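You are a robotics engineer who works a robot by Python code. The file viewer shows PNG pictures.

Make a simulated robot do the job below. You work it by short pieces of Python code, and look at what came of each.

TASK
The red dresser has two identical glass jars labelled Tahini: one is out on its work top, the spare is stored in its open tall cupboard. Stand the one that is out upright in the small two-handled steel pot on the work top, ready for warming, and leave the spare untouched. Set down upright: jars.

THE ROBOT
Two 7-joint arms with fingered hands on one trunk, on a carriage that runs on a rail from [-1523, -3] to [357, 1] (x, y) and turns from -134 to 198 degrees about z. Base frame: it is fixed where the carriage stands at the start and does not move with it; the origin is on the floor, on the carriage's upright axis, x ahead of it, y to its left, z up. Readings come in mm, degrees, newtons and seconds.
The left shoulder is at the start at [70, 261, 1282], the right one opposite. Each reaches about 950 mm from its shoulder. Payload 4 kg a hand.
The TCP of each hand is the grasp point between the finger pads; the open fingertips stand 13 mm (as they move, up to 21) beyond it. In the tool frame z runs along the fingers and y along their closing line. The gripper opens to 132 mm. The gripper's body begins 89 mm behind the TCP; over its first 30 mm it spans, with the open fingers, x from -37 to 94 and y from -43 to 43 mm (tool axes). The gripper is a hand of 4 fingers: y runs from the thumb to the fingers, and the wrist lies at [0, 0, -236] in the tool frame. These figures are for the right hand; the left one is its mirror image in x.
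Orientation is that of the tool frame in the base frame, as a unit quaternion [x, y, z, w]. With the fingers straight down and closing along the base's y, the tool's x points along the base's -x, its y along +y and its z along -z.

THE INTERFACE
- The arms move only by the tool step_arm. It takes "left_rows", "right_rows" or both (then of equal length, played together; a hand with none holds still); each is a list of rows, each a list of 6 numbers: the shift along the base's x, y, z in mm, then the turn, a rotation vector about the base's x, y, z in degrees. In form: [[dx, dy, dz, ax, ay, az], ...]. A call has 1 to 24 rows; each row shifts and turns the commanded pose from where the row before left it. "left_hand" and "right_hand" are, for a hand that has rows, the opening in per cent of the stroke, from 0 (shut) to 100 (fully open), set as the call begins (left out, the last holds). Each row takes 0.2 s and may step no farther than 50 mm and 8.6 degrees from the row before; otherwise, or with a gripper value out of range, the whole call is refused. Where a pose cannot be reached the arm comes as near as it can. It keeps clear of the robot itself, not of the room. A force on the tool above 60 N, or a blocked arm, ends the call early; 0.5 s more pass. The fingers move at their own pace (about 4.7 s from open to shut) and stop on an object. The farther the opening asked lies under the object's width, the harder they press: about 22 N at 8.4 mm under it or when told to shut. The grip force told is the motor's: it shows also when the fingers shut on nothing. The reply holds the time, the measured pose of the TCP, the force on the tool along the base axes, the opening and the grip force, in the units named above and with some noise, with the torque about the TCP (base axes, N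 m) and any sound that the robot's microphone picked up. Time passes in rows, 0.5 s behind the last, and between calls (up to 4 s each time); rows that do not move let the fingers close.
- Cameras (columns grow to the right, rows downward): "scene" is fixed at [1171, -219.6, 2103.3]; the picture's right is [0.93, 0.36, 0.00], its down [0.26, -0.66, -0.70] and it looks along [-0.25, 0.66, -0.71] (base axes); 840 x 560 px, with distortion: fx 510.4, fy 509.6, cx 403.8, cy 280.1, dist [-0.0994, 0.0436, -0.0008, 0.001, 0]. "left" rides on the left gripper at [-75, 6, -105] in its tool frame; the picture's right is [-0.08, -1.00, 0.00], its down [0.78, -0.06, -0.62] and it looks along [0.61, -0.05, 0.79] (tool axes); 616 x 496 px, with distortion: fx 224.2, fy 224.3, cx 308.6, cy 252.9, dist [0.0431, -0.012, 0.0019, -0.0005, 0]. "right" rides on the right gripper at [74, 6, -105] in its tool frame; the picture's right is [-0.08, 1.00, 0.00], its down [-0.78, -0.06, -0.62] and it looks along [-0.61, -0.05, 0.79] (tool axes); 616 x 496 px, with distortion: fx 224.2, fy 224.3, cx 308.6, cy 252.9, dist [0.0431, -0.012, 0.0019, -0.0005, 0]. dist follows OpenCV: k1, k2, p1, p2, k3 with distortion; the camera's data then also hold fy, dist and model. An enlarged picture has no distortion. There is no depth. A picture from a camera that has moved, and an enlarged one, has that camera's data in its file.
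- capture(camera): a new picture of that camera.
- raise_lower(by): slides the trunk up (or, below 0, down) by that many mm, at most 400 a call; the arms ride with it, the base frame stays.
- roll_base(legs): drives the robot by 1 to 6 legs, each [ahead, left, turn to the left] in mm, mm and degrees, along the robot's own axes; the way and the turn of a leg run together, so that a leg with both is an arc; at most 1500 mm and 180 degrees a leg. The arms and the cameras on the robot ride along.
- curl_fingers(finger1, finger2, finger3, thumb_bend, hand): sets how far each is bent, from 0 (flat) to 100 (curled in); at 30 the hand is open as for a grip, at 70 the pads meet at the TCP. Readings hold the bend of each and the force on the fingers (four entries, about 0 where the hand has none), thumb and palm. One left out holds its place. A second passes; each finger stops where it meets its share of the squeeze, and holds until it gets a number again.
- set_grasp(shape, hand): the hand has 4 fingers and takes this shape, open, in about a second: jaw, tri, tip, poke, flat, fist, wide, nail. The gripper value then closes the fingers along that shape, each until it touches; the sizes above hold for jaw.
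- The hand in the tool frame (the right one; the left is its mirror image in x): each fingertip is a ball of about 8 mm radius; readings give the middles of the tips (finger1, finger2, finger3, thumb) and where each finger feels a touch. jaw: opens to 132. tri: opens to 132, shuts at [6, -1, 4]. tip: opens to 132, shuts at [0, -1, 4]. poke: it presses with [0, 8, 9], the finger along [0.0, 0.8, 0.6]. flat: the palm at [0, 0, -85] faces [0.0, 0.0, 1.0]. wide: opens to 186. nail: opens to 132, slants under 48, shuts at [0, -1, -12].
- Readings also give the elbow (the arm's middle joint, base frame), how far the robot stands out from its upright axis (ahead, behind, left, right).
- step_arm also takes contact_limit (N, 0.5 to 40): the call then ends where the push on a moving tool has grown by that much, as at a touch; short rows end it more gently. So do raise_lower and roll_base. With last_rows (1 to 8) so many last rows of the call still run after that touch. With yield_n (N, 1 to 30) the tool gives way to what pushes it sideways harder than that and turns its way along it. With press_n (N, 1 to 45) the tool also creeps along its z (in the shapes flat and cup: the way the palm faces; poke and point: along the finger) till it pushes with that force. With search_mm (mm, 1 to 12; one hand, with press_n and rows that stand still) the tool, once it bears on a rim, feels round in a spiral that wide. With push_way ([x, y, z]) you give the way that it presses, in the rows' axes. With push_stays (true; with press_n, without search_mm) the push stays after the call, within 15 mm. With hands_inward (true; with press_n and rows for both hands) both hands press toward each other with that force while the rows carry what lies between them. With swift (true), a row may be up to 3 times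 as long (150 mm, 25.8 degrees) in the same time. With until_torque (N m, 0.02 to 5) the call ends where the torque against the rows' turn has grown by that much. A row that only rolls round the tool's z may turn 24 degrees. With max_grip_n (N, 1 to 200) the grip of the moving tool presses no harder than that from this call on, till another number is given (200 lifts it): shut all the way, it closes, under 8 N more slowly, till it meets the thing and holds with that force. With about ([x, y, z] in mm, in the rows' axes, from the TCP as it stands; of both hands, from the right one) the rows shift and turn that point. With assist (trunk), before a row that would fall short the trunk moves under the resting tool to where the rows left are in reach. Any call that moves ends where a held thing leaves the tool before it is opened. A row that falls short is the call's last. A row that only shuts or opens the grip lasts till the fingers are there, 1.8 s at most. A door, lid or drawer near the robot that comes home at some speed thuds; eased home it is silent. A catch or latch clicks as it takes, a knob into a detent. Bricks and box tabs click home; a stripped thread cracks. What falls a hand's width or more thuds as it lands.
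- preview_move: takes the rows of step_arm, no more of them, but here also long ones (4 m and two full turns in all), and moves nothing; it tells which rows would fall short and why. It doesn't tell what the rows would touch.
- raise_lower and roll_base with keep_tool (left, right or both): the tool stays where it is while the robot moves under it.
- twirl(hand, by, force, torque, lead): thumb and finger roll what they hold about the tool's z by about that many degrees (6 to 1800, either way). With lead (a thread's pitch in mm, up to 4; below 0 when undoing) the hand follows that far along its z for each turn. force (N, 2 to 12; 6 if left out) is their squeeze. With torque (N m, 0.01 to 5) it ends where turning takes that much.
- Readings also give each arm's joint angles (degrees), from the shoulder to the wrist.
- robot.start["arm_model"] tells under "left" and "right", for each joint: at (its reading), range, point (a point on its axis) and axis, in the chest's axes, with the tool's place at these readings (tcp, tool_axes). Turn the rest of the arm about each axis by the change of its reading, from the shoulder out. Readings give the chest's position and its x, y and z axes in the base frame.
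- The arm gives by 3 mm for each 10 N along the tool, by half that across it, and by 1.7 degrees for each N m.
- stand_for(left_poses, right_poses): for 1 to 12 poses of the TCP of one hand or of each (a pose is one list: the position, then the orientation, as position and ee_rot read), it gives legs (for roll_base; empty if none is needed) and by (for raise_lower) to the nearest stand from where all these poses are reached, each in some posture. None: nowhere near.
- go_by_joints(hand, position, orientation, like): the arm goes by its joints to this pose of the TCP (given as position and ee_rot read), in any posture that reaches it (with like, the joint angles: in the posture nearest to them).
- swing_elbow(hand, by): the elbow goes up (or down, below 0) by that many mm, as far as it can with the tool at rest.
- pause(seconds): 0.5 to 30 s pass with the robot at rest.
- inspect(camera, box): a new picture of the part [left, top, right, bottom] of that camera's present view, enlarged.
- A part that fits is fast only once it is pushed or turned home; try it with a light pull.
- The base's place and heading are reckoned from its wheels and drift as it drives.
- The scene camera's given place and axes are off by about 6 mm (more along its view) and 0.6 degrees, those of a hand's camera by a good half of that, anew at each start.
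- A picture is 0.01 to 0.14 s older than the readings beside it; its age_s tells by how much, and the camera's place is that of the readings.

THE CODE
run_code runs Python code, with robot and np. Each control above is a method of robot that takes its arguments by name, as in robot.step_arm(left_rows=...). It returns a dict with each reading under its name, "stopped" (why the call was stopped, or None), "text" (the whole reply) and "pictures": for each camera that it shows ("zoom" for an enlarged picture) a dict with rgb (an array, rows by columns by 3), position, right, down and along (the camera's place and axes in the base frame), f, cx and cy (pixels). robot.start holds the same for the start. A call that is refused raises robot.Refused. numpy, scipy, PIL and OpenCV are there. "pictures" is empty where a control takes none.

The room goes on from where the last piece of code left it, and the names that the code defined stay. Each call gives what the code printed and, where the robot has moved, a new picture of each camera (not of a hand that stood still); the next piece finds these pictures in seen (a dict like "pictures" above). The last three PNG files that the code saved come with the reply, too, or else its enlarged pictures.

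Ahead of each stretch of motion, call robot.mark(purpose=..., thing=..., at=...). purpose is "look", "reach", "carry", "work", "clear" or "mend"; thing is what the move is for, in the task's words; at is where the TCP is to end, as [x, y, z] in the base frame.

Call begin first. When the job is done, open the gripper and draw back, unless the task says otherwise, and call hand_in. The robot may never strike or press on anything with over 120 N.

Request:
begin()

```text
The code runs in /workdir/runs/start0.
time_s: 0.0
left_position: [385.2, 565.5, 1112.1]
left_ee_rot: [0.0, 1.0, 0.0, 0.0]
left_ft_force: [-0.4, -0.4, 0.0]
left_torque: [0.02, 0.0, -0.01]
left_finger_gap: 131.8
left_grip_force: 0.0
left_shape: jaw
left_bend: [30.0, 30.0, 30.0, 30.0]
left_finger forces: [0.0, 0.0, 0.0, 0.0, 0.0, 0.1]
left_fingertips: [[-23.3, 73.8, 4.7], [-0.3, 73.6, 4.6], [22.9, 73.8, 4.5], [-0.3, -75.7, 4.2]]
left_joint angles: [-16.8, 80.2, 36.9, 101.6, -95.7, 111.2, -84.0]
left_elbow: [80.3, 632.2, 1230.8]
right_position: [669.1, 32.3, 1079.1]
right_ee_rot: [0.0, 1.0, 0.001, 0.0]
right_ft_force: [-0.2, 0.2, 1.1]
right_torque: [0.02, 0.03, -0.01]
right_finger_gap: 131.8
right_grip_force: 0.1
right_shape: jaw
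right_bend: [30.0, 30.0, 30.0, 30.0]
right_finger forces: [0.0, 0.1, 0.1, 0.1, 0.1, 0.0]
right_fingertips: [[22.7, 74.6, 5.7], [-0.1, 73.8, 4.8], [-23.0, 74.2, 5.2], [-0.1, -75.4, 4.2]]
right_joint angles: [75.0, -7.8, -55.9, 61.7, 57.5, -112.5, -31.7]
right_elbow: [428.3, -186.6, 1207.6]
trunk travel left (down, up): [-759.0, 181.0]
robot x, y, heading: [3.2, -0.3, 0.2]
stands out: [718.0, 1733.0, 706.0, 326.0]
chest position: [0.3, 0.9, 1281.5]
chest axes: [[1.0, 0.0, 0.0], [0.0, 1.0, 0.0], [0.0, 0.0, 1.0]]
at 0 s; pictures: scene, right, left
```

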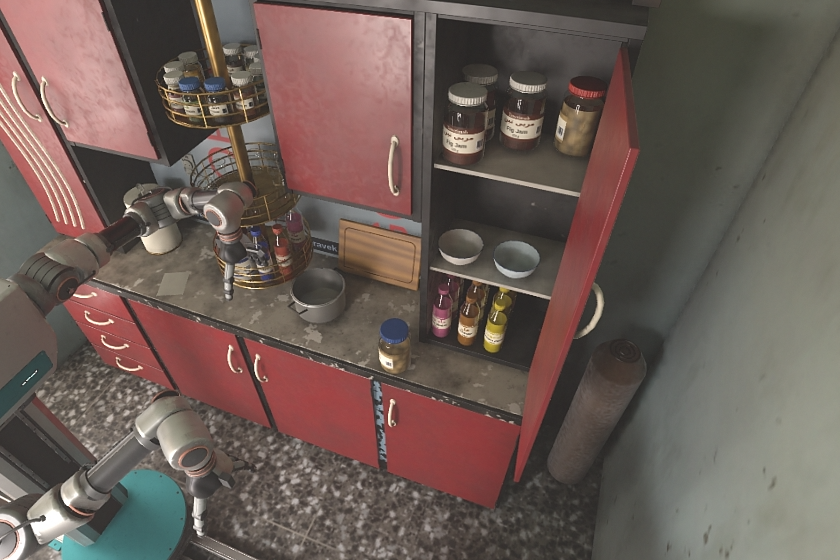

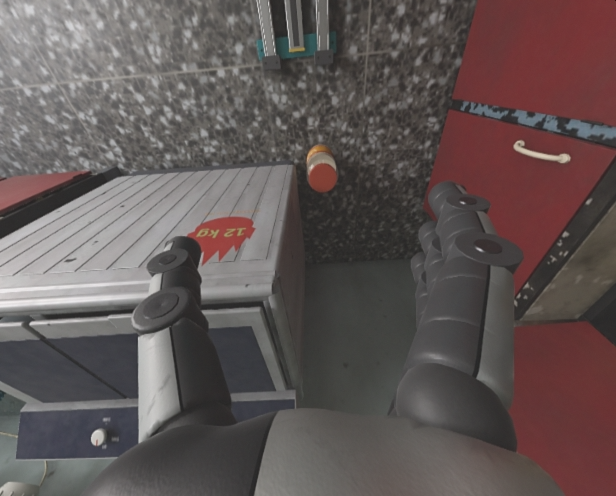

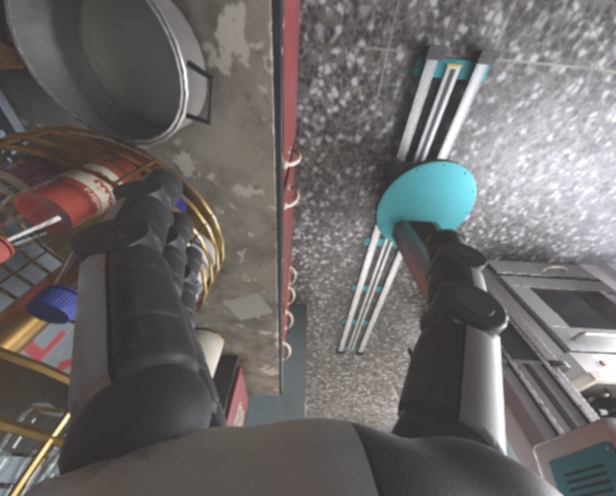

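```python
from PIL import Image
import cv2
print(robot.start.keys())
S=robot.start['pictures']
for k,v in S.items():
    print(k,{a:(b if a!='rgb' else b.shape) for a,b in v.items()})
z1=robot.inspect(camera='scene',box=[340,290,460,390])
z2=robot.inspect(camera='scene',box=[260,240,380,340])
z3=robot.inspect(camera='scene',box=[410,30,640,380])
for i,z in enumerate([z1,z2,z3]):
    p=z['pictures']['zoom']
    print({a:(b if a!='rgb' else b.shape) for a,b in p.items()})
    Image.fromarray(p['rgb']).save(f'z{i}.png')
print(robot.start['arm_model'])
```

```text
dict_keys(['stopped', 'text', 'time_s', 'left_position', 'left_ee_rot', 'left_ft_force', 'left_torque', 'left_finger_gap', 'left_grip_force', 'left_shape', 'left_bend', 'left_finger forces', 'left_fingertips', 'left_joint angles', 'left_elbow', 'right_position', 'right_ee_rot', 'right_ft_force', 'right_torque', 'right_finger_gap', 'right_grip_force', 'right_shape', 'right_bend', 'right_finger forces', 'right_fingertips', 'right_joint angles', 'right_elbow', 'trunk travel left (down, up)', 'robot x, y, heading', 'stands out', 'chest position', 'chest axes', 'pictures', 'arm_model'])
scene {'position': array([1171. , -219.6, 2103.3]), 'right': array([0.9327, 0.3608, 0.    ]), 'down': array([ 0.2566, -0.6634, -0.7029]), 'along': array([-0.2536,  0.6556, -0.7113]), 'f': 510.4, 'cx': 403.8, 'cy': 280.1, 'fy': 509.6, 'dist': array([-0.0994,  0.0436, -0.0008,  0.001 ,  0.    ]), 'model': 'radial', 'age_s': 0.103, 'rgb': (560, 840, 3)}
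right {'position': array([ 595.2,   38.9, 1184. ]), 'right': array([ 7.76e-02,  9.97e-01, -4.00e-04]), 'down': array([ 0.7855, -0.061 ,  0.6158]), 'along': array([ 0.614 , -0.0481, -0.7879]), 'f': 224.2, 'cx': 308.6, 'cy': 252.9, 'fy': 224.3, 'dist': array([ 0.0431, -0.012 ,  0.0019, -0.0005,  0.    ]), 'model': 'radial', 'age_s': 0.13, 'rgb': (496, 616, 3)}
left {'position': array([ 460.4,  571.1, 1217.3]), 'right': array([ 0.077 , -0.997 , -0.0012]), 'down': array([-0.7842, -0.0613,  0.6175]), 'along': array([-0.6157, -0.0465, -0.7866]), 'f': 224.2, 'cx': 308.6, 'cy': 252.9, 'fy': 224.3, 'dist': array([ 0.0431, -0.012 ,  0.0019, -0.0005,  0.    ]), 'model': 'radial', 'age_s': 0.108, 'rgb': (496, 616, 3)}
{'position': array([1171. , -219.6, 2103.3]), 'right': array([0.9327, 0.3608, 0.    ]), 'down': array([ 0.2566, -0.6634, -0.7029]), 'along': array([-0.2536,  0.6556, -0.7113]), 'f': 2854.0, 'cx': 441.7, 'cy': -55.6, 'age_s': 0.103, 'rgb': (564, 840, 3)}
{'position': array([1171. , -219.6, 2103.3]), 'right': array([0.9327, 0.3608, 0.    ]), 'down': array([ 0.2566, -0.6634, -0.7029]), 'along': array([-0.2536,  0.6556, -0.7113]), 'f': 2846.5, 'cx': 891.4, 'cy': 225.9, 'age_s': 0.103, 'rgb': (564, 840, 3)}
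{'position': array([1171. , -219.6, 2103.3]), 'right': array([0.9327, 0.3608, 0.    ]), 'down': array([ 0.2566, -0.6634, -0.7029]), 'along': array([-0.2536,  0.6556, -0.7113]), 'f': 795.1, 'cx': 224.4, 'cy': 404.5, 'age_s': 0.103, 'rgb': (564, 840, 3)}
{'left': {'at': [-16.77, 80.17, 36.9, 101.59, -95.72, 111.21, -84.01], 'range': [[-66.0, 170.0], [-23.0, 147.0], [-147.0, 147.0], [2.0, 144.0], [-164.0, 164.0], [-115.0, 115.0], [-172.0, 172.0]], 'point': [[70.0, 187.9, 0.0], [70.0, 261.0, 0.0], [64.5, 371.1, -18.3], [81.0, 631.3, -50.4], [183.4, 651.9, -15.0], [384.9, 565.6, 66.2], [384.9, 565.6, 11.2]], 'axis': [[0.0, -1.0, 0.0], [0.9575, 0.0, -0.2886], [0.0493, -0.9853, 0.1635], [0.3475, -0.1365, -0.9277], [-0.9272, 0.0976, -0.3617], [0.1046, 0.9945, 0.0002], [0.0, -0.0003, 1.0]], 'slides': [False, False, False, False, False, False, False], 'tcp': [384.9, 565.7, -170.1], 'tool_axes': [[-1.0, 0.0003, 0.0], [0.0003, 1.0, 0.0003], [0.0, 0.0003, -1.0]]}, 'right': {'at': [75.05, -7.82, -55.86, 61.67, 57.52, -112.45, -31.73], 'range': [[-66.0, 170.0], [-23.0, 147.0], [-147.0, 147.0], [2.0, 144.0], [-164.0, 164.0], [-115.0, 115.0], [-172.0, 172.0]], 'point': [[70.0, -187.9, 0.0], [70.0, -261.0, 0.0], [177.0, -245.8, -28.6], [427.8, -184.6, -77.3], [505.0, -109.9, -52.5], [669.2, 32.7, 33.2], [669.2, 32.7, -21.8]], 'axis': [[0.0, -1.0, 0.0], [-0.258, 0.0, -0.9661], [0.9572, 0.1361, -0.2556], [0.2874, -0.556, 0.7799], [0.4858, 0.7864, 0.3816], [0.8506, -0.5257, 0.0004], [0.0002, -0.0005, -1.0]], 'slides': [False, False, False, False, False, False, False], 'tcp': [669.3, 32.6, -203.1], 'tool_axes': [[-1.0, -0.0002, -0.0002], [-0.0002, 1.0, -0.0005], [0.0002, -0.0005, -1.0]]}}
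at 0 s; pictures: z0.png, z1.png, z2.png
```

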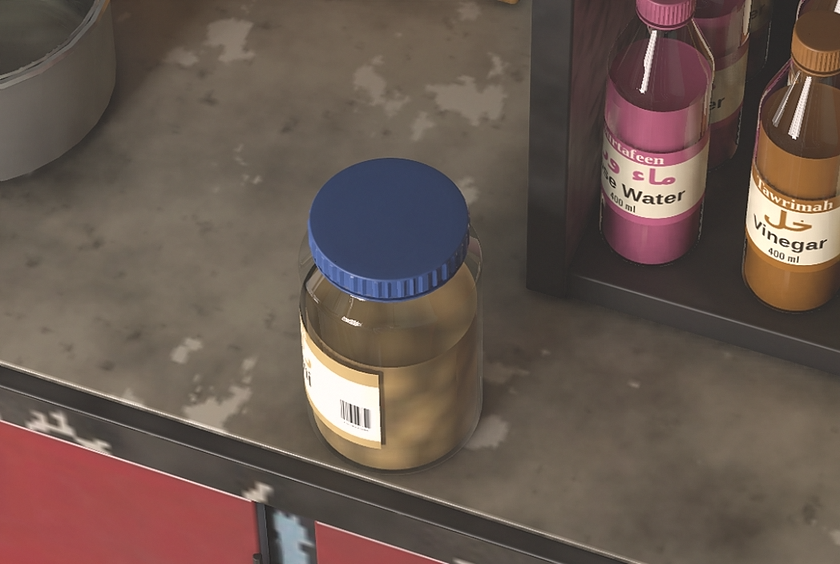

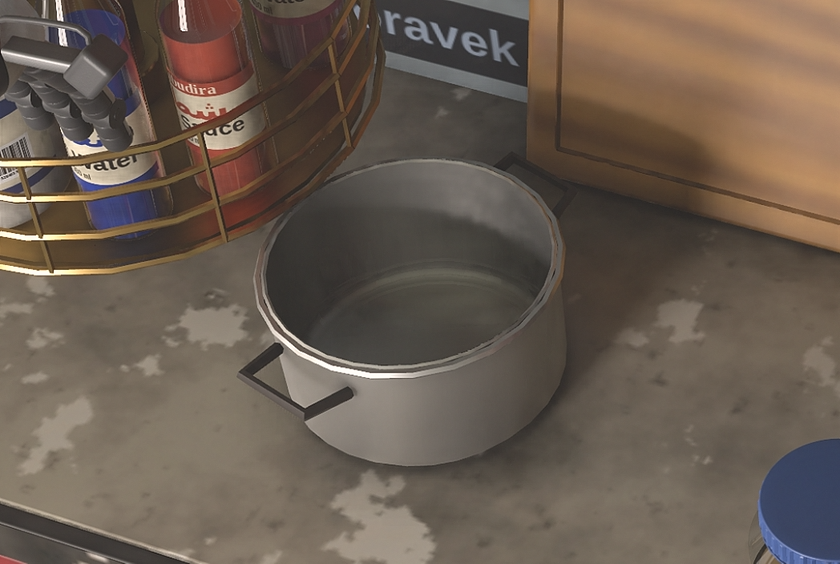

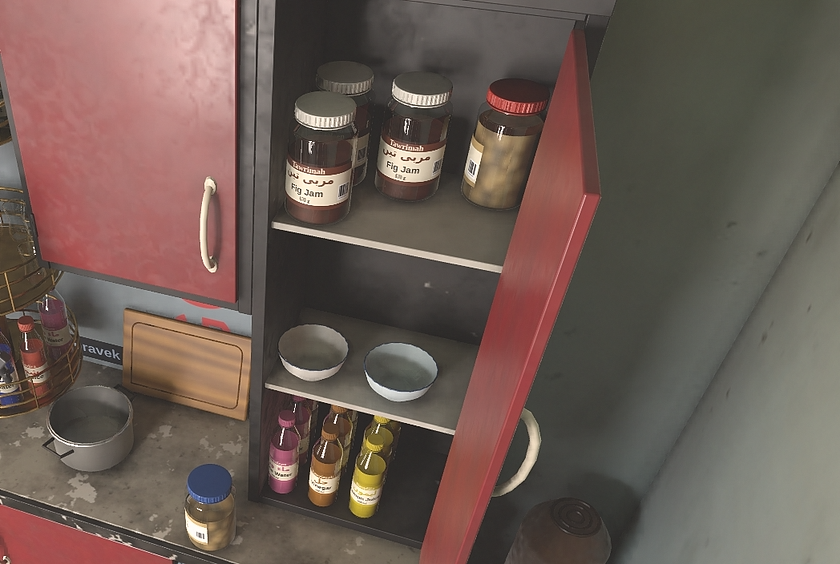

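```python
Z={'jar':z1['pictures']['zoom'],'pot':z2['pictures']['zoom']}
a=robot.inspect(camera='left',box=[0,0,300,200]); Z['lpot']=a['pictures']['zoom']
b=robot.inspect(camera='scene',box=[80,150,320,330]); Z['rack']=b['pictures']['zoom']
c=robot.inspect(camera='right',box=[416,0,616,340]); Z['r']=c['pictures']['zoom']
for i,k in enumerate(['lpot','rack','r']):
    p=Z[k]
    print({a:(b if a!='rgb' else b.shape) for a,b in p.items()})
    Image.fromarray(p['rgb']).save(f'z{i}.png')
```

```text
{'position': array([ 460.4,  571.1, 1217.3]), 'right': array([ 0.077 , -0.997 , -0.0012]), 'down': array([-0.7842, -0.0613,  0.6175]), 'along': array([-0.6157, -0.0465, -0.7866]), 'f': 467.9, 'cx': 633.0, 'cy': 523.0, 'age_s': 0.108, 'rgb': (500, 616, 3)}
{'position': array([1171. , -219.6, 2103.3]), 'right': array([0.9327, 0.3608, 0.    ]), 'down': array([ 0.2566, -0.6634, -0.7029]), 'along': array([-0.2536,  0.6556, -0.7113]), 'f': 1534.9, 'cx': 1054.1, 'cy': 407.6, 'age_s': 0.103, 'rgb': (564, 840, 3)}
{'position': array([ 595.2,   38.9, 1184. ]), 'right': array([ 7.76e-02,  9.97e-01, -4.00e-04]), 'down': array([ 0.7855, -0.061 ,  0.6158]), 'along': array([ 0.614 , -0.0481, -0.7879]), 'f': 333.7, 'cx': 156.8, 'cy': 373.0, 'age_s': 0.13, 'rgb': (500, 616, 3)}
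at 0 s; pictures: z0.png, z1.png, z2.png
```

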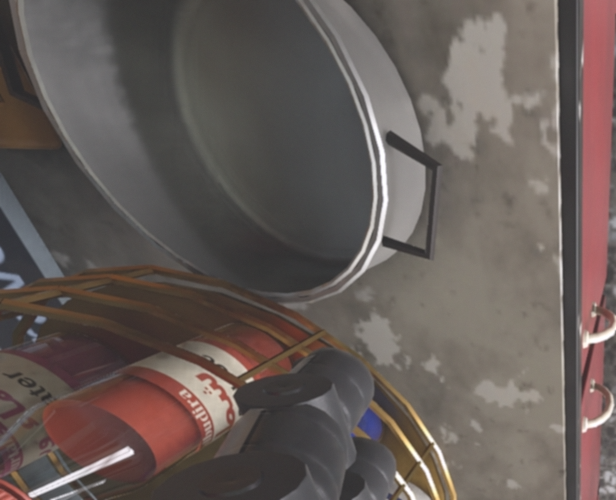

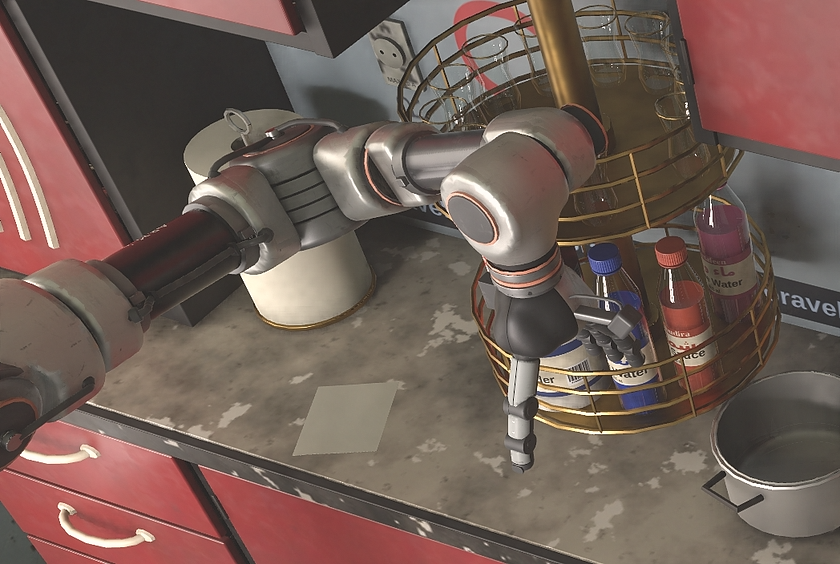

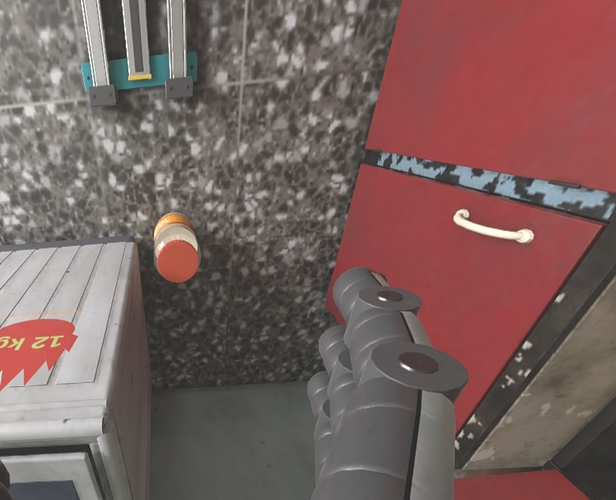

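```python
def ray(p,u,v):
    if 'dist' in p:
        K=np.array([[p['f'],0,p['cx']],[0,p.get('fy',p['f']),p['cy']],[0,0,1]])
        x,y=cv2.undistortPointsIter(np.array([[[u,v]]],float),K,np.array(p['dist']),None,None,(3,100,1e-9))[0,0] if hasattr(cv2,'undistortPointsIter') else cv2.undistortPoints(np.array([[[u,v]]],float),K,np.array(p['dist']))[0,0]
    else:
        x=(u-p['cx'])/p['f'];y=(v-p['cy'])/p['f']
    d=x*np.array(p['right'])+y*np.array(p['down'])+np.array(p['along'])
    return np.array(p['position'],float),d/np.linalg.norm(d)
def proj(p,X):
    X=np.atleast_2d(X)-np.array(p['position'])
    c=np.stack([X@p['right'],X@p['down'],X@p['along']],1)
    x=c[:,0]/c[:,2];y=c[:,1]/c[:,2]
    if 'dist' in p:
        k1,k2,p1,p2,k3=p['dist'];r2=x*x+y*y;s=1+k1*r2+k2*r2**2+k3*r2**3
        x,y=x*s+2*p1*x*y+p2*(r2+2*x*x),y*s+p1*(r2+2*y*y)+2*p2*x*y
    return np.stack([p['f']*x+p['cx'],p.get('fy',p['f'])*y+p['cy']],1)
def tri(*rs):
    A=np.zeros((3,3));b=np.zeros(3)
    for o,d in rs:
        M=np.eye(3)-np.outer(d,d);A+=M;b+=M@o
    X=np.linalg.solve(A,b)
    return X,[np.linalg.norm(np.cross(X-o,d)) for o,d in rs]
def onz(p,u,v,z):
    o,d=ray(p,u,v);return o+d*(z-o[2])/d[2]
def ony(p,u,v,y):
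    o,d=ray(p,u,v);return o+d*(y-o[1])/d[1]
np.set_printoptions(precision=1,suppress=True)
for n,a,b in [('handleR',(305,415),(437,165)),('handleL',(242,374),(431,255)),('rootR',(350,393),(391,138)),('rootL',(279,348),(385,242)),('stain',(212,325),(378,338)),('stain2',(149,365),(433,365)),('stain3',(58,430),(507,393))]:
    print(n,tri(ray(Z['pot'],*a),ray(Z['lpot'],*b)))
print(proj(S['scene'],np.array(robot.start['left_position'])+[0,-75.7,-4.2]),proj(Z['rack'],np.array(robot.start['left_position'])+[0,-75.7,-4.2]))
print(proj(S['scene'],np.array(robot.start['right_position'])+[0,-75.7,-4.2]))
```

```text
handleR (array([442. , 701.7, 810.4]), [np.float64(5.218777941013885), np.float64(5.218777941013872)])
handleL (array([385.6, 720.1, 803.6]), [np.float64(3.782886226651361), np.float64(3.7828862266514163)])
rootR (array([454.6, 732. , 804.1]), [np.float64(5.280244362049702), np.float64(5.280244362049668)])
rootL (array([389.9, 756.4, 793.4]), [np.float64(5.187126901255633), np.float64(5.187126901255486)])
stain (array([282.6, 827.8, 699.9]), [np.float64(5.8120195765780815), np.float64(5.81201957657807)])
stain2 (array([258. , 780. , 695.8]), [np.float64(1.5230018763912523), np.float64(1.5230018763911777)])
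stain3 (array([240.8, 697.9, 711.6]), [np.float64(1.4734176992351824), np.float64(1.4734176992351893)])
[[228.6 290.1]] [[520.7 438.3]]
[[199.5 520.7]]
at 0 s; pictures: none, as the robot has not moved
```

```python
from scipy.spatial.transform import Rotation as Rot
from PIL import ImageDraw
def tips(r,h):
    R=Rot.from_quat(r[h+'_ee_rot']);return np.array(r[h+'_position'])+R.apply(np.array(r[h+'_fingertips']))
Z['lh']=robot.inspect(camera='scene',box=[180,225,300,310])['pictures']['zoom']
Z['rh']=robot.inspect(camera='scene',box=[160,455,290,545])['pictures']['zoom']
def show(p,pts,name,lines=[]):
    im=Image.fromarray(p['rgb']).copy();d=ImageDraw.Draw(im)
    if len(pts):
      for u,v in proj(p,pts): d.ellipse([u-3,v-3,u+3,v+3],outline=(0,255,0))
    for L in lines:
        d.line([tuple(q) for q in proj(p,L)],fill=(0,255,0))
    im.save(name)
show(Z['lh'],tips(robot.start,'left'),'z0.png');show(Z['rh'],tips(robot.start,'right'),'z1.png')
print(proj(Z['lh'],tips(robot.start,'left')),Z['lh']['f']);print(proj(Z['rh'],tips(robot.start,'right')),Z['rh']['f'])
```

```text
[[592.4 217.1]
 [547.3 204.5]
 [502.7 191.3]
 [348.8 431.8]] 3317.5
[[476.  -11.8]
 [526.3  10.2]
 [580.   31.2]
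 [270.8 407. ]] 2899.9
at 0 s; pictures: z0.png, z1.png
```

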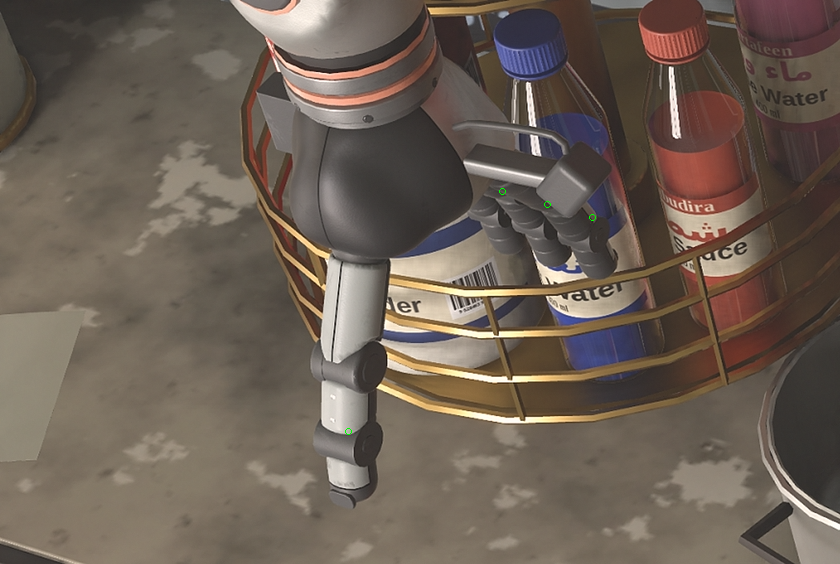

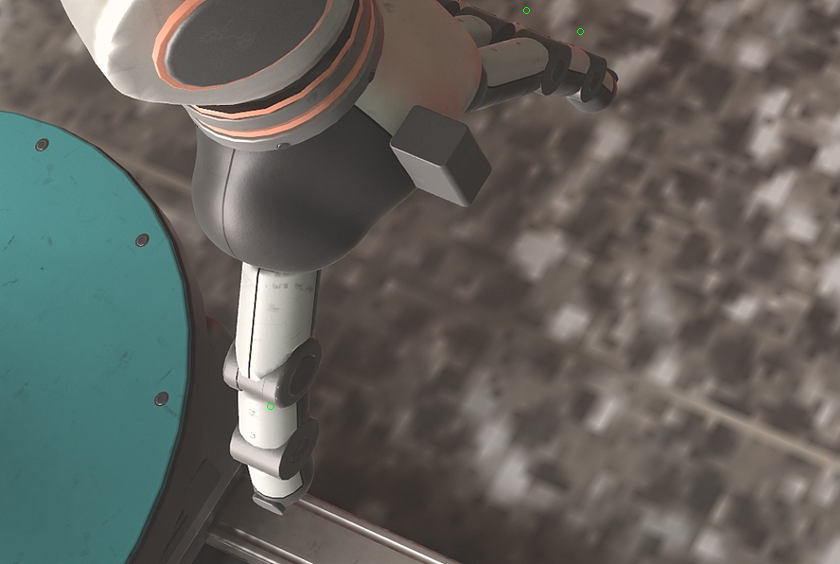

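```python
Z['l2']=robot.inspect(camera='left',box=[180,0,330,220])['pictures']['zoom']
Z['l3']=robot.inspect(camera='left',box=[190,240,330,420])['pictures']['zoom']
Z['s2']=robot.inspect(camera='scene',box=[140,255,350,395])['pictures']['zoom']
for i,k in enumerate(['l2','l3','s2']): show(Z[k],[],f'z{i}.png')
```

```text
at 0 s; pictures: z0.png, z1.png, z2.png
```

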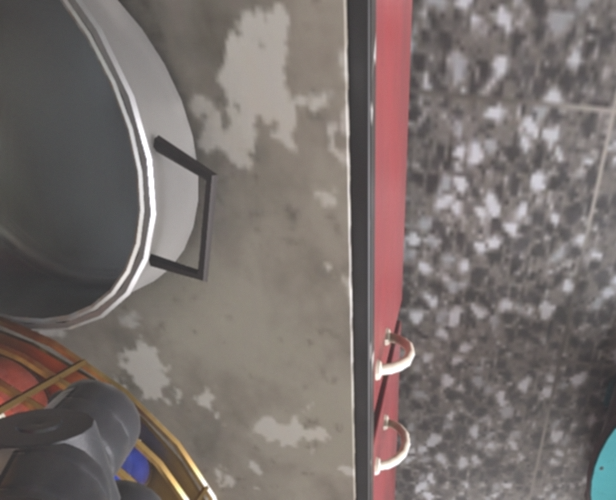

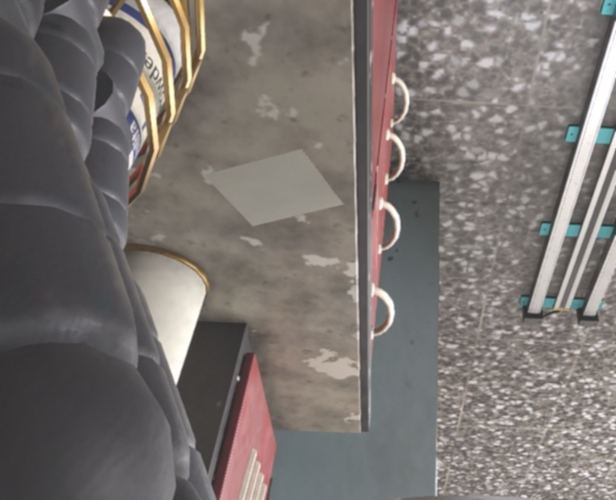

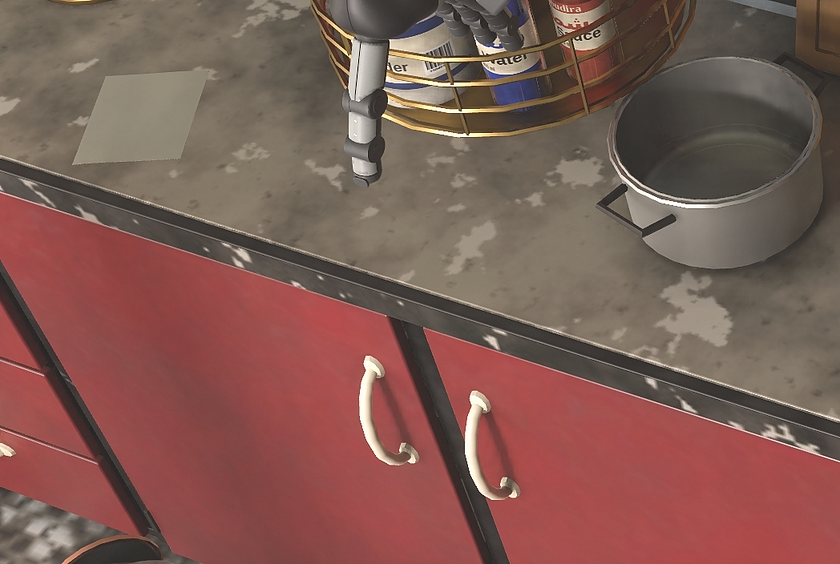

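```python
from scipy.optimize import least_squares
def corr(p,d):
    # d: rotation (deg, in camera axes), shift (mm, camera axes)
    q=dict(p);A=np.stack([p['right'],p['down'],p['along']],1)
    B=A@Rot.from_rotvec(np.radians(d[:3])).as_matrix()
    q['right'],q['down'],q['along']=B.T
    q['position']=np.array(p['position'])+A@np.array(d[3:6]);return q
tl=tips(robot.start,'left');tr=tips(robot.start,'right')
known=[('lh',tl[0],(597,261)),('lh',tl[1],(552,251)),('lh',tl[2],(509,240)),('lh',tl[3],(353,483)),('rh',tr[3],(283,482)),('rh',tr[2],(593,92))]
pairs=[('pot',(305,415),'lpot',(437,165),0),('pot',(242,374),'lpot',(431,255),0),('pot',(350,393),'lpot',(391,138),0),('pot',(279,348),'lpot',(385,242),0),
('pot',(212,325),'lpot',(378,338),1),('pot',(149,365),'lpot',(433,365),1),('pot',(58,430),'lpot',(507,393),1),
('s2',(73,164),'l3',(343,204),1),('s2',(181,158),'l3',(302,149),1),('s2',(106,76),'l3',(252,225),1),('s2',(208,70),'l3',(208,175),1),('s2',(82,65),'l3',(251,241),1)]
def res(x,out=False):
    ds,dl,zt=x[:6],x[6:12],x[12];P=x[13:].reshape(-1,3);r=[]
    r+=list(ds/np.array([.6,.6,.6,6,6,10]));r+=list(dl/np.array([.35,.35,.35,3.5,3.5,5]))
    for k,X,uv in known:
        r+=list((proj(corr(Z[k],ds),X)[0]-uv)/Z[k]['f']/0.0015)
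    for (k,a,k2,b,fl),X in zip(pairs,P):
        r+=list((proj(corr(Z[k],ds),X)[0]-a)/Z[k]['f']/0.001)
        r+=list((proj(corr(Z[k2],dl),X)[0]-b)/Z[k2]['f']/0.004)
        if fl:r.append((X[2]-zt)/1)
    return np.array(r)
P0=np.array([tri(ray(Z[k],*a),ray(Z[k2],*b))[0] for k,a,k2,b,_ in pairs])
sol=least_squares(res,np.r_[np.zeros(12),720,P0.ravel()])
x=sol.x;ds=x[:6];dl=x[6:12];zt=x[12]
np.set_printoptions(precision=2)
print(ds,dl,zt,sol.cost);print(x[13:].reshape(-1,3))
print('sd',np.sqrt(np.diag(np.linalg.inv(sol.jac.T@sol.jac)))[:16])
```

```text
[ 0.45 -0.05  0.55 -4.3  -5.53 11.47] [-0.28 -0.04 -0.09 -0.48  1.55 -0.63] 772.7205870145737 4.562042740480283
[[ 443.45  694.29  849.73]
 [ 393.29  707.1   851.85]
 [ 454.58  723.79  841.23]
 [ 396.83  741.7   840.77]
 [ 305.85  797.26  772.71]
 [ 285.08  751.88  772.7 ]
 [ 261.81  684.09  772.8 ]
 [-142.53  639.78  772.69]
 [ -52.72  681.02  772.75]
 [-192.69  746.68  772.66]
 [-103.99  786.69  772.8 ]
 [-225.38  751.2   772.65]]
sd [0.19 0.19 0.2  4.79 4.98 3.4  0.25 0.27 0.27 2.93 2.72 4.   6.11 3.15
 3.82 5.95]
at 0 s; pictures: none, as the robot has not moved
```

```python
C={k:corr(v,ds) for k,v in Z.items() if k in('jar','pot','rack','lh','rh','s2')}
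C.update({k:corr(Z[k],dl) for k in('lpot','l2','l3')})
C['scene']=corr(S['scene'],ds);C['left']=corr(S['left'],dl);C['cup']=corr(z3['pictures']['zoom'],ds)
def circ(c,r,z,n=120):
    t=np.linspace(0,2*np.pi,n);return np.stack([c[0]+r*np.cos(t),c[1]+r*np.sin(t),np.full(n,z)],1)
def fitc(p,uvs,z):
    P=np.array([onz(p,*uv,z) for uv in uvs])[:,:2]
    s=least_squares(lambda q:np.linalg.norm(P-q[:2],axis=1)-q[2],np.r_[P.mean(0),40]);return s.x,np.abs(s.fun).max()
lid=[(389,157),(309,222),(470,220),(389,282),(335,175),(445,175),(335,267),(445,265)]
base=[(397,472),(350,462),(322,440),(445,460),(473,433),(482,408)]
print('base',fitc(C['jar'],base,zt+3))
for z in range(890,960,10):print(z,fitc(C['jar'],lid,z))
rim=[(420,159),(255,280),(564,245),(385,376),(300,199),(500,171),(300,357),(500,343),(545,297)]
for z in range(845,885,10):print('rim',z,fitc(C['pot'],rim,z),fitc(C['lpot'],[(20,40),(60,140),(150,240),(285,303),(350,283),(385,210),(370,110),(320,15)],z))
print('potbase',fitc(C['pot'],[(410,466),(350,456),(310,430),(480,452),(540,412),(566,360)],zt+2))
print('edge',onz(C['jar'],0,361,zt),onz(C['jar'],580,562,zt),onz(C['s2'],0,157,zt),onz(C['l2'],347,0,zt),onz(C['l2'],355,499,zt))
print('cup foot',onz(C['jar'],527,289,zt),onz(C['jar'],567,298,zt),onz(C['jar'],839,372,zt))
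print('board foot',onz(C['pot'],530,170,zt),onz(C['pot'],839,245,zt),'wall',onz(C['pot'],450,82,zt))
```

```text
base (array([787.27, 677.71,  49.15]), np.float64(0.3776132798254679))
890 (array([772.05, 712.49,  44.11]), np.float64(0.4955100014270144))
900 (array([775.28, 704.86,  43.74]), np.float64(0.4914115902100278))
910 (array([778.51, 697.23,  43.38]), np.float64(0.48731317870576873))
920 (array([781.74, 689.6 ,  43.01]), np.float64(0.4832147674181684))
930 (array([784.97, 681.97,  42.65]), np.float64(0.47911635594572743))
940 (array([788.2 , 674.34,  42.29]), np.float64(0.4750179445776084))
950 (array([791.43, 666.71,  41.92]), np.float64(0.47091953305768186))
rim 845 (array([438.53, 829.59,  94.12]), np.float64(2.2567033865261976)) (array([449.2 , 828.1 ,  97.95]), np.float64(1.7061148080769186))
rim 855 (array([444.31, 821.3 ,  93.37]), np.float64(2.2387077703464655)) (array([449.47, 821.24,  95.33]), np.float64(1.6604669108534154))
rim 865 (array([450.08, 813.01,  92.62]), np.float64(2.220712153503456)) (array([449.75, 814.37,  92.71]), np.float64(1.6148190135243397))
rim 875 (array([455.85, 804.72,  91.87]), np.float64(2.2027165349252726)) (array([450.03, 807.51,  90.09]), np.float64(1.5691711167856255))
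potbase (array([448.82, 816.07,  87.97]), np.float64(0.3353374847486208))
edge [563.05 625.39 772.72] [918.81 614.84 772.72] [-212.9   622.85  772.72] [527.85 627.28 772.72] [197.04 626.79 772.72]
cup foot [829.44 780.61 772.72] [853.61 782.52 772.72] [1016.62  786.43  772.72]
board foot [433.24 996.3  772.72] [ 654.8  1002.63  772.72] wall [ 341.96 1056.97  772.72]
at 0 s; pictures: none, as the robot has not moved
```

```python
Z['up']=robot.inspect(camera='scene',box=[180,120,450,300])['pictures']['zoom'];C['up']=corr(Z['up'],ds)
Z['up2']=robot.inspect(camera='scene',box=[370,170,490,260])['pictures']['zoom'];C['up2']=corr(Z['up2'],ds)
show(C['up'],[],'z0.png');show(C['up2'],[],'z1.png')
J=np.array([787,678.])
show(C['jar'],[],'z2.png',[circ(J,49,zt+3),circ(J,42.5,936),circ(J,43,920),circ(J,49,895),circ(J,49,870)])
```

```text
at 0 s; pictures: z0.png, z1.png, z2.png
```

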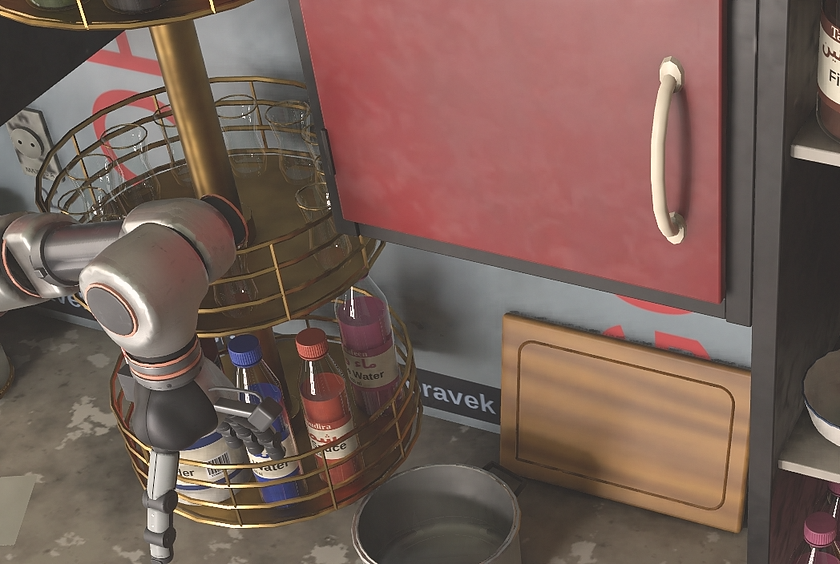

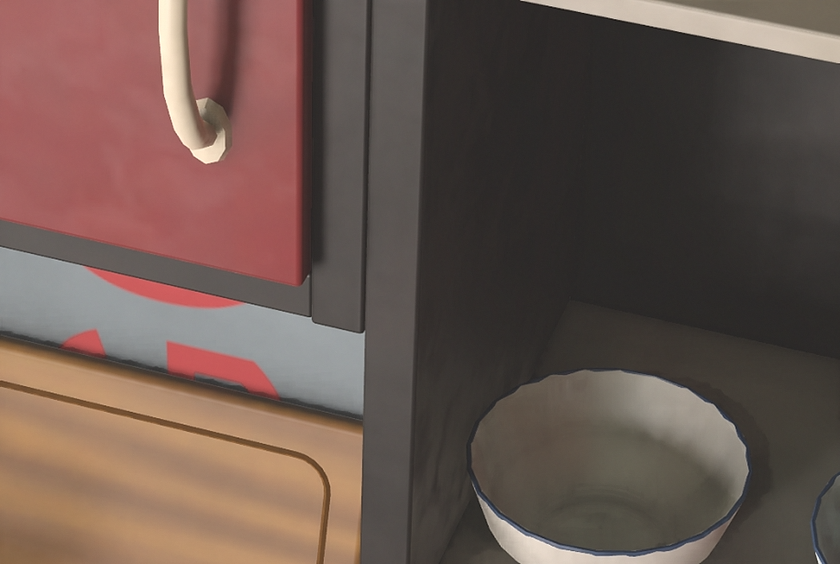

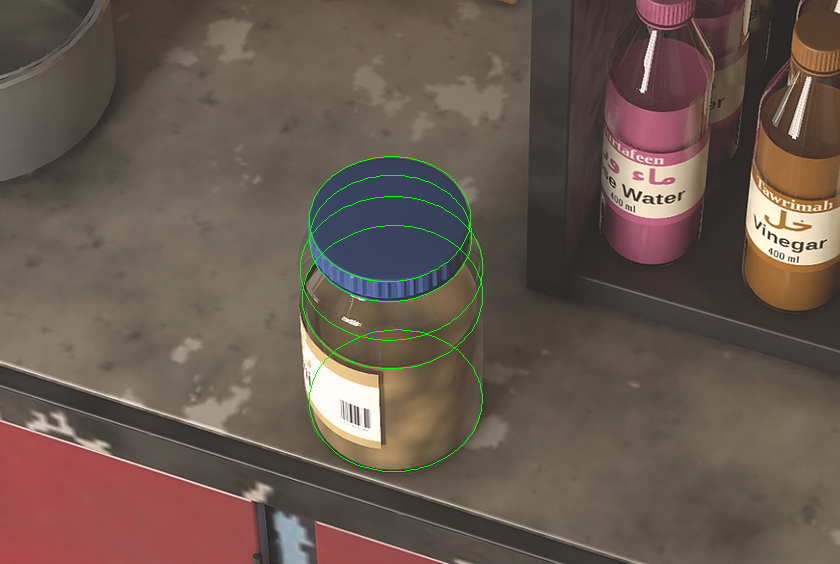

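```python
print('cab',ony(C['up2'],362,332,782),ony(C['up'],335,232,782),'door',ony(C['up'],342,220,764),ony(C['up'],720,303,764),'handle',ony(C['up'],675,228,764),ony(C['up'],670,73,764))
low=[(112,398),(135,470),(180,510),(240,527),(320,515),(385,473),(420,420)]
for z in (790,820,850,880):print('low',z,fitc(C['up'],low,z))
for z in (850,880,910,940):print('low top',z,fitc(C['lpot'],[(0,292),(80,272),(160,266),(250,292),(330,340),(410,410),(450,490)],z))
mid=[(36,195),(70,130),(150,90),(250,76),(300,86)]
for z in (1100,1150,1200,1250):print('mid',z,fitc(C['up'],mid,z))
print('door bottom',[onz(C['scene'],516,481,z) for z in (780,800)], 'hinge',onz(C['scene'],530,372,780))
print('door top',[onz(C['scene'],637,148,z) for z in (1700,1750,1800)],ony(C['scene'],624,42,780))
```

```text
cab [ 826.8   782.   1267.37] [ 419.55  782.   1266.26] door [ 443.29  764.   1296.84] [ 805.6   764.   1299.91] handle [ 766.38  764.   1365.94] [ 765.08  764.   1505.44]
low 790 (array([117.98, 980.43, 200.7 ]), np.float64(16.871255279088757))
low 820 (array([141.93, 953.15, 196.1 ]), np.float64(16.484604172275084))
low 850 (array([165.87, 925.87, 191.5 ]), np.float64(16.097953136550302))
low 880 (array([189.81, 898.58, 186.9 ]), np.float64(15.711301949470823))
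low top 850 (array([178.41, 918.07, 193.64]), np.float64(5.200482352578916))
low top 880 (array([201.28, 889.88, 177.89]), np.float64(4.7773984613617415))
low top 910 (array([224.15, 861.69, 162.13]), np.float64(4.3543145659772335))
low top 940 (array([247.02, 833.49, 146.38]), np.float64(3.931230678413357))
mid 1100 (array([  47.99, 1055.83,  188.1 ]), np.float64(3.222988240140751))
mid 1150 (array([103.78, 992.48, 178.68]), np.float64(3.0616822745716945))
mid 1200 (array([159.56, 929.13, 169.27]), np.float64(2.9003763005406995))
mid 1250 (array([215.35, 865.78, 159.86]), np.float64(2.739070329946429))
door bottom [array([1231.33,  419.86,  780.  ]), array([1230.29,  410.31,  800.  ])] hinge [1196.38  781.02  780.  ]
door top [array([1251.18,  556.98, 1700.  ]), array([1240.09,  460.88, 1750.  ]), array([1229.  ,  364.78, 1800.  ])] [1198.93  780.   1779.81]
at 0 s; pictures: none, as the robot has not moved
```

```python
def onx_tool(p,r,h,u,v,xx):
    o,d=ray(p,u,v);R=Rot.from_quat(r[h+'_ee_rot']);o=R.inv().apply(o-np.array(r[h+'_position']));d=R.inv().apply(d)
    return o+d*(xx-o[0])/d[0]
for uv,xx in [((141,186),-34),((101,236),-34),((466,254),-12),((478,308),-12)]:
    print(onx_tool(S['left'],robot.start,'left',*uv,xx))
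for uv,xx in [((467,202),34),((487,246),34),((168,259),12),((159,309),12)]:
    print(onx_tool(S['right'],robot.start,'right',*uv,xx))
f=onz(S['right'],296,163,0);print('stove corner',f,[onz(S['right'],275,282,z) for z in (700,800,900)],'bottle',onz(S['right'],319,156,0),'wall',onz(S['right'],360,262,0))
print('dresser foot',onz(S['right'],450,105,0), onz(S['right'],616,215,zt),onz(S['right'],525,318,zt))
Z['l4']=robot.inspect(camera='left',box=[0,230,200,496])['pictures']['zoom'];C['l4']=corr(Z['l4'],dl)
RC=np.array([185,903.])
L=[circ(RC,185,862),circ(RC,167,1220),circ(RC,160,1150),np.array([[*RC,800],[*RC,1700]])]
show(C['up'],[],'z0.png',L);show(C['l4'],[],'z1.png')
Z['arm']=robot.inspect(camera='scene',box=[0,0,400,340])['pictures']['zoom'];C['arm']=corr(Z['arm'],ds)
AM=robot.start['arm_model']['left'];ch=np.array(robot.start['chest position'])
show(C['arm'],np.array(AM['point'])+ch,'z2.png',L)
```

```text
[-34.    70.88 -15.13]
[-34.    61.9  -50.49]
[-12.   -76.54 -17.49]
[-12.   -62.03 -51.03]
[ 34.    60.   -29.68]
[ 34.    51.6  -55.23]
[ 12.   -63.56 -23.6 ]
[ 12.   -51.91 -52.78]
stove corner [934.54 -52.08   0.  ] [array([1076.35, -101.24,  700.  ]), array([976.94, -72.28, 800.  ]), array([877.53, -43.33, 900.  ])] bottle [910.13  66.1    0.  ] wall [1624.58  314.34    0.  ]
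dresser foot [749.68 643.95   0.  ] [865.8  630.53 772.72] [1200.6   619.34  772.72]
at 0 s; pictures: z0.png, z1.png, z2.png
```

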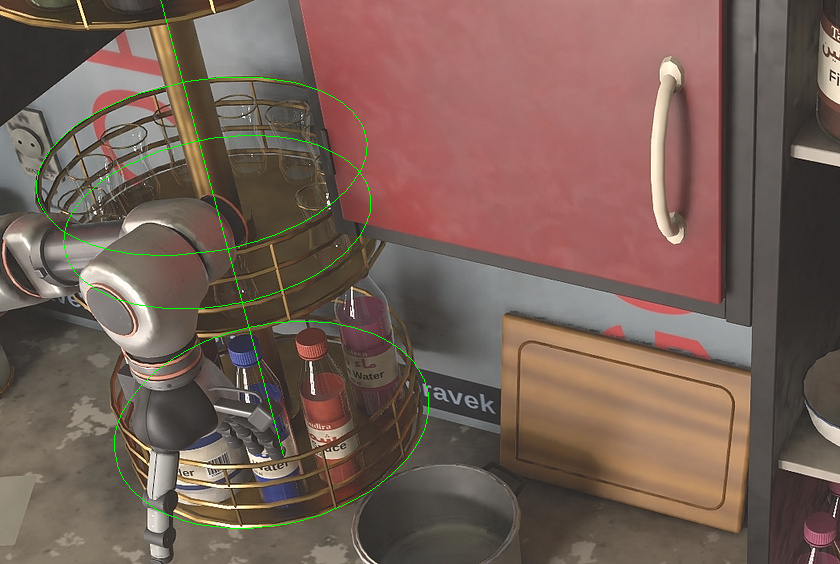

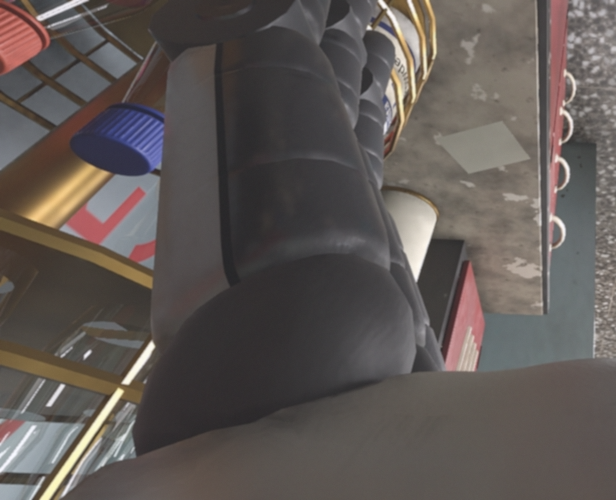

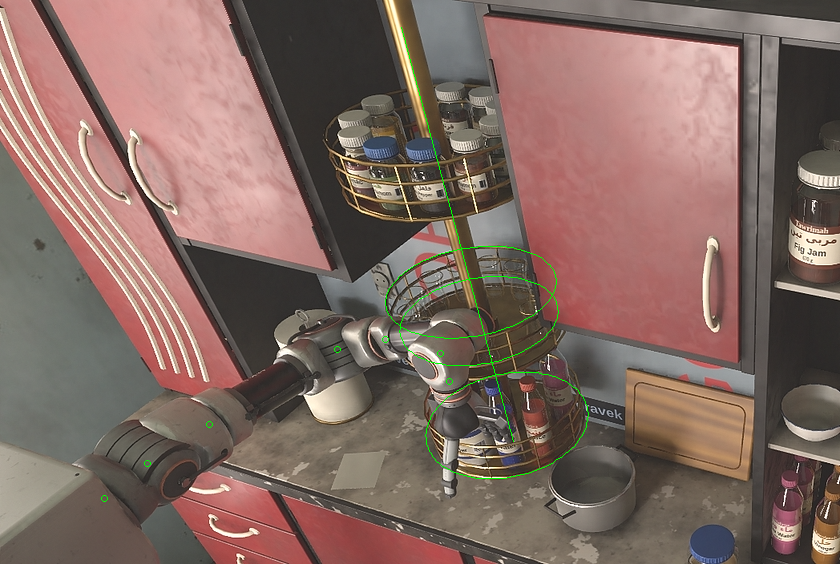

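```python
for z in (1160,1180,1200,1220):print('mid',z,fitc(C['up'],mid+[(275,262),(330,236),(210,277)],z))
def ori(psi,p):
    a,b=np.radians([psi,p]);z=np.array([np.cos(a)*np.cos(b),np.sin(a)*np.cos(b),-np.sin(b)]);y=np.array([-np.sin(a),np.cos(a),0])
    return Rot.from_matrix(np.stack([np.cross(y,z),y,z],1))
def rows_from(P,Rs):
    return [[float(v) for v in np.r_[P[i+1]-P[i],(Rs[i+1]*Rs[i].inv()).as_rotvec(degrees=True)]] for i in range(len(P)-1)]
def fk(q):
    pts=np.array(AM['point'],float);ax=np.array(AM['axis'],float);t=np.array(AM['tcp'],float);T=np.array(AM['tool_axes'],float)
    for i in range(7):
        R=Rot.from_rotvec(ax[i]*np.radians(q[i]-AM['at'][i]));o=pts[i].copy()
        pts[i+1:]=o+R.apply(pts[i+1:]-o) if i<6 else pts[i+1:]
        if i<6: ax[i+1:]=R.apply(ax[i+1:])
        t=o+R.apply(t-o);T=R.apply(T)
    return pts,t,Rot.from_matrix(T.T)
p0=np.array(robot.start['left_position'])+[300,0,0];R0=Rot.from_quat(robot.start['left_ee_rot'])
Rg=ori(60,50);Rp=ori(82,50);zg=Rg.apply([0,0,1]);zp=Rp.apply([0,0,1])
POT=np.array([450,814.])
G=np.r_[J,873]-6*zg;PL=np.r_[POT,877]-6*zp
P=[p0,G-130*zg,G,G+[0,0,120],PL+[0,0,116],PL,PL-150*zp];Rs=[R0,Rg,Rg,Rg,Rp,Rp,Rp]
r=robot.preview_move(left_rows=rows_from(P,Rs));print(r)
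q=np.array(AM['at']);chest=ch+[300,0,0]
for i in range(len(P)-1):
    for s in np.linspace(0,1,11)[1:]:
        p=P[i]+(P[i+1]-P[i])*s;R=Rot.from_rotvec((Rs[i+1]*Rs[i].inv()).as_rotvec()*s)*Rs[i];q0=q.copy()
        def f(q):
            _,t,T=fk(q);return np.r_[t+chest-p,(T*R.inv()).as_rotvec(degrees=True)*5,(q-q0)*.05]
        q=least_squares(f,q).x
    pts=fk(q)[0]+chest;print(i,q.round(0),'elbow',pts[3].round(0),'fore',pts[4].round(0),'wrist',pts[5].round(0))
```

```text
mid 1160 (array([139.01, 966.02, 196.77]), np.float64(9.408659015145588))
mid 1180 (array([160.81, 940.98, 192.58]), np.float64(9.208267896645935))
mid 1200 (array([182.62, 915.93, 188.39]), np.float64(9.007876740930783))
mid 1220 (array([204.42, 890.88, 184.2 ]), np.float64(8.807485613690346))
{'stopped': None, 'text': 'every row is in reach\nleft fingertips at the last pose, as now bent (base frame): [[65.0, 746.0, 1007.0], [63.0, 728.0, 992.0], [61.0, 711.0, 978.0], [211.0, 707.0, 993.0]]', 'every row is in reach': '', 'left fingertips at the last pose, as now bent (base frame)': [[65.0, 746.0, 1007.0], [63.0, 728.0, 992.0], [61.0, 711.0, 978.0], [211.0, 707.0, 993.0]], 'pictures': {}}
0 [ -13.   59.   21.  120. -153.   97.  -23.] elbow [ 359.  586. 1095.] fore [ 466.  583. 1119.] wrist [ 667.  471. 1158.]
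1 [  -7.   54.   13.   98. -160.   78.  -29.] elbow [ 374.  568. 1066.] fore [ 481.  594. 1063.] wrist [ 709.  543. 1059.]
2 [  -5.   62.   20.  106. -150.   90.  -31.] elbow [ 385.  596. 1115.] fore [ 491.  616. 1139.] wrist [ 709.  543. 1179.]
3 [ -46.   33.   79.  113. -147.   86.  -52.] elbow [ 162.  489. 1070.] fore [ 225.  573. 1104.] wrist [ 428.  660. 1179.]
4 [ -41.   26.   68.  105. -155.   71.  -51.] elbow [ 166.  452. 1033.] fore [ 227.  545. 1037.] wrist [ 428.  660. 1063.]
5 [ -48.   23.   79.  131. -147.   92.  -46.] elbow [ 129.  438. 1057.] fore [ 202.  511. 1097.] wrist [ 415.  564. 1178.]
at 0 s; pictures: scene
```

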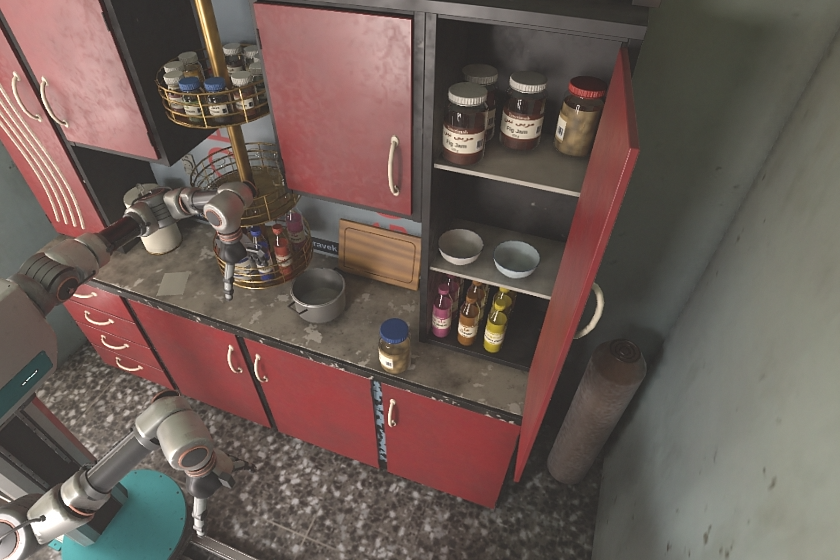

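```python
def ease(n): return (1-np.cos(np.linspace(0,np.pi,n+1)))/2
def line(p0,R0,p1,R1,n):
    s=ease(n);rv=(R1*R0.inv()).as_rotvec()
    return rows_from([p0+(p1-p0)*t for t in s],[Rot.from_rotvec(rv*t)*R0 for t in s])
def pose(r): return np.array(r['left_position'],float),Rot.from_quat(r['left_ee_rot'])
def brief(r):
    print('stopped:',r['stopped']);print('\n'.join(l for l in r['text'].split('\n') if not l.startswith('right_')))
PRE=G-130*zg
robot.mark(purpose='reach',thing='Tahini jar on the work top',at=[float(v) for v in G])
p,R=pose(robot.start)
r=robot.step_arm(left_rows=line(p,R,PRE-[300,0,0],Rg,14),left_hand=100);brief(r);r1=r
if r['stopped'] is None and r['left_elbow'][1]<615:
    r=robot.roll_base(legs=[[300,0,0]]);brief(r);r2=r
    if 'left' in r1['pictures']: show(r1['pictures']['left'],[],'z0.png')
```

```text
stopped: None
time_s: 3.2
left_position: [441.8, 603.2, 975.4]
left_ee_rot: [-0.471, 0.814, 0.171, 0.295]
left_ft_force: [-0.6, -0.7, 0.3]
left_torque: [0.0, 0.03, -0.01]
left_finger_gap: 131.8
left_grip_force: 0.1
left_shape: jaw
left_bend: [30.0, 30.0, 30.0, 30.0]
left_finger forces: [0.0, 0.0, 0.1, 0.0, 0.0, 0.0]
left_fingertips: [[-23.3, 73.8, 4.7], [-0.3, 73.6, 4.6], [22.9, 73.8, 4.5], [-0.3, -75.7, 4.2]]
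left_joint angles: [-15.1, 64.8, 19.0, 119.6, -149.6, 93.9, -16.7]
left_elbow: [60.0, 602.8, 1127.6]
left joints allow a turn about the tool's z of: [230.0, -210.0]
trunk travel left (down, up): [-759.0, 181.0]
robot x, y, heading: [3.2, -0.3, 0.2]
stands out: [718.0, 1733.0, 681.0, 326.0]
chest position: [0.2, 0.9, 1281.1]
chest axes: [[1.0, 0.0, 0.0001], [0.0, 1.0, 0.0], [-0.0001, 0.0, 1.0]]
stopped: None
time_s: 5.9
left_position: [743.6, 604.6, 976.6]
left_ee_rot: [-0.471, 0.814, 0.171, 0.295]
left_ft_force: [0.8, 0.0, 0.4]
left_torque: [-0.01, -0.02, -0.01]
left_finger_gap: 131.8
left_grip_force: 0.0
left_shape: jaw
left_bend: [30.0, 30.0, 30.0, 30.0]
left_finger forces: [0.1, 0.0, 0.1, 0.0, 0.1, 0.1]
left_fingertips: [[-23.3, 73.8, 4.7], [-0.3, 73.6, 4.6], [22.9, 73.8, 4.5], [-0.3, -75.7, 4.2]]
left_joint angles: [-15.2, 64.8, 19.1, 119.5, -149.5, 93.8, -16.8]
left_elbow: [362.1, 603.8, 1127.6]
trunk travel left (down, up): [-759.0, 181.0]
robot x, y, heading: [299.7, 2.3, -0.0]
stands out: [717.0, 2035.0, 680.0, 326.0]
chest position: [301.6, 0.9, 1280.6]
chest axes: [[1.0, 0.0013, 0.0006], [-0.0013, 1.0, 0.0001], [-0.0006, -0.0001, 1.0]]
at 6 s; pictures: scene, right, left
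```

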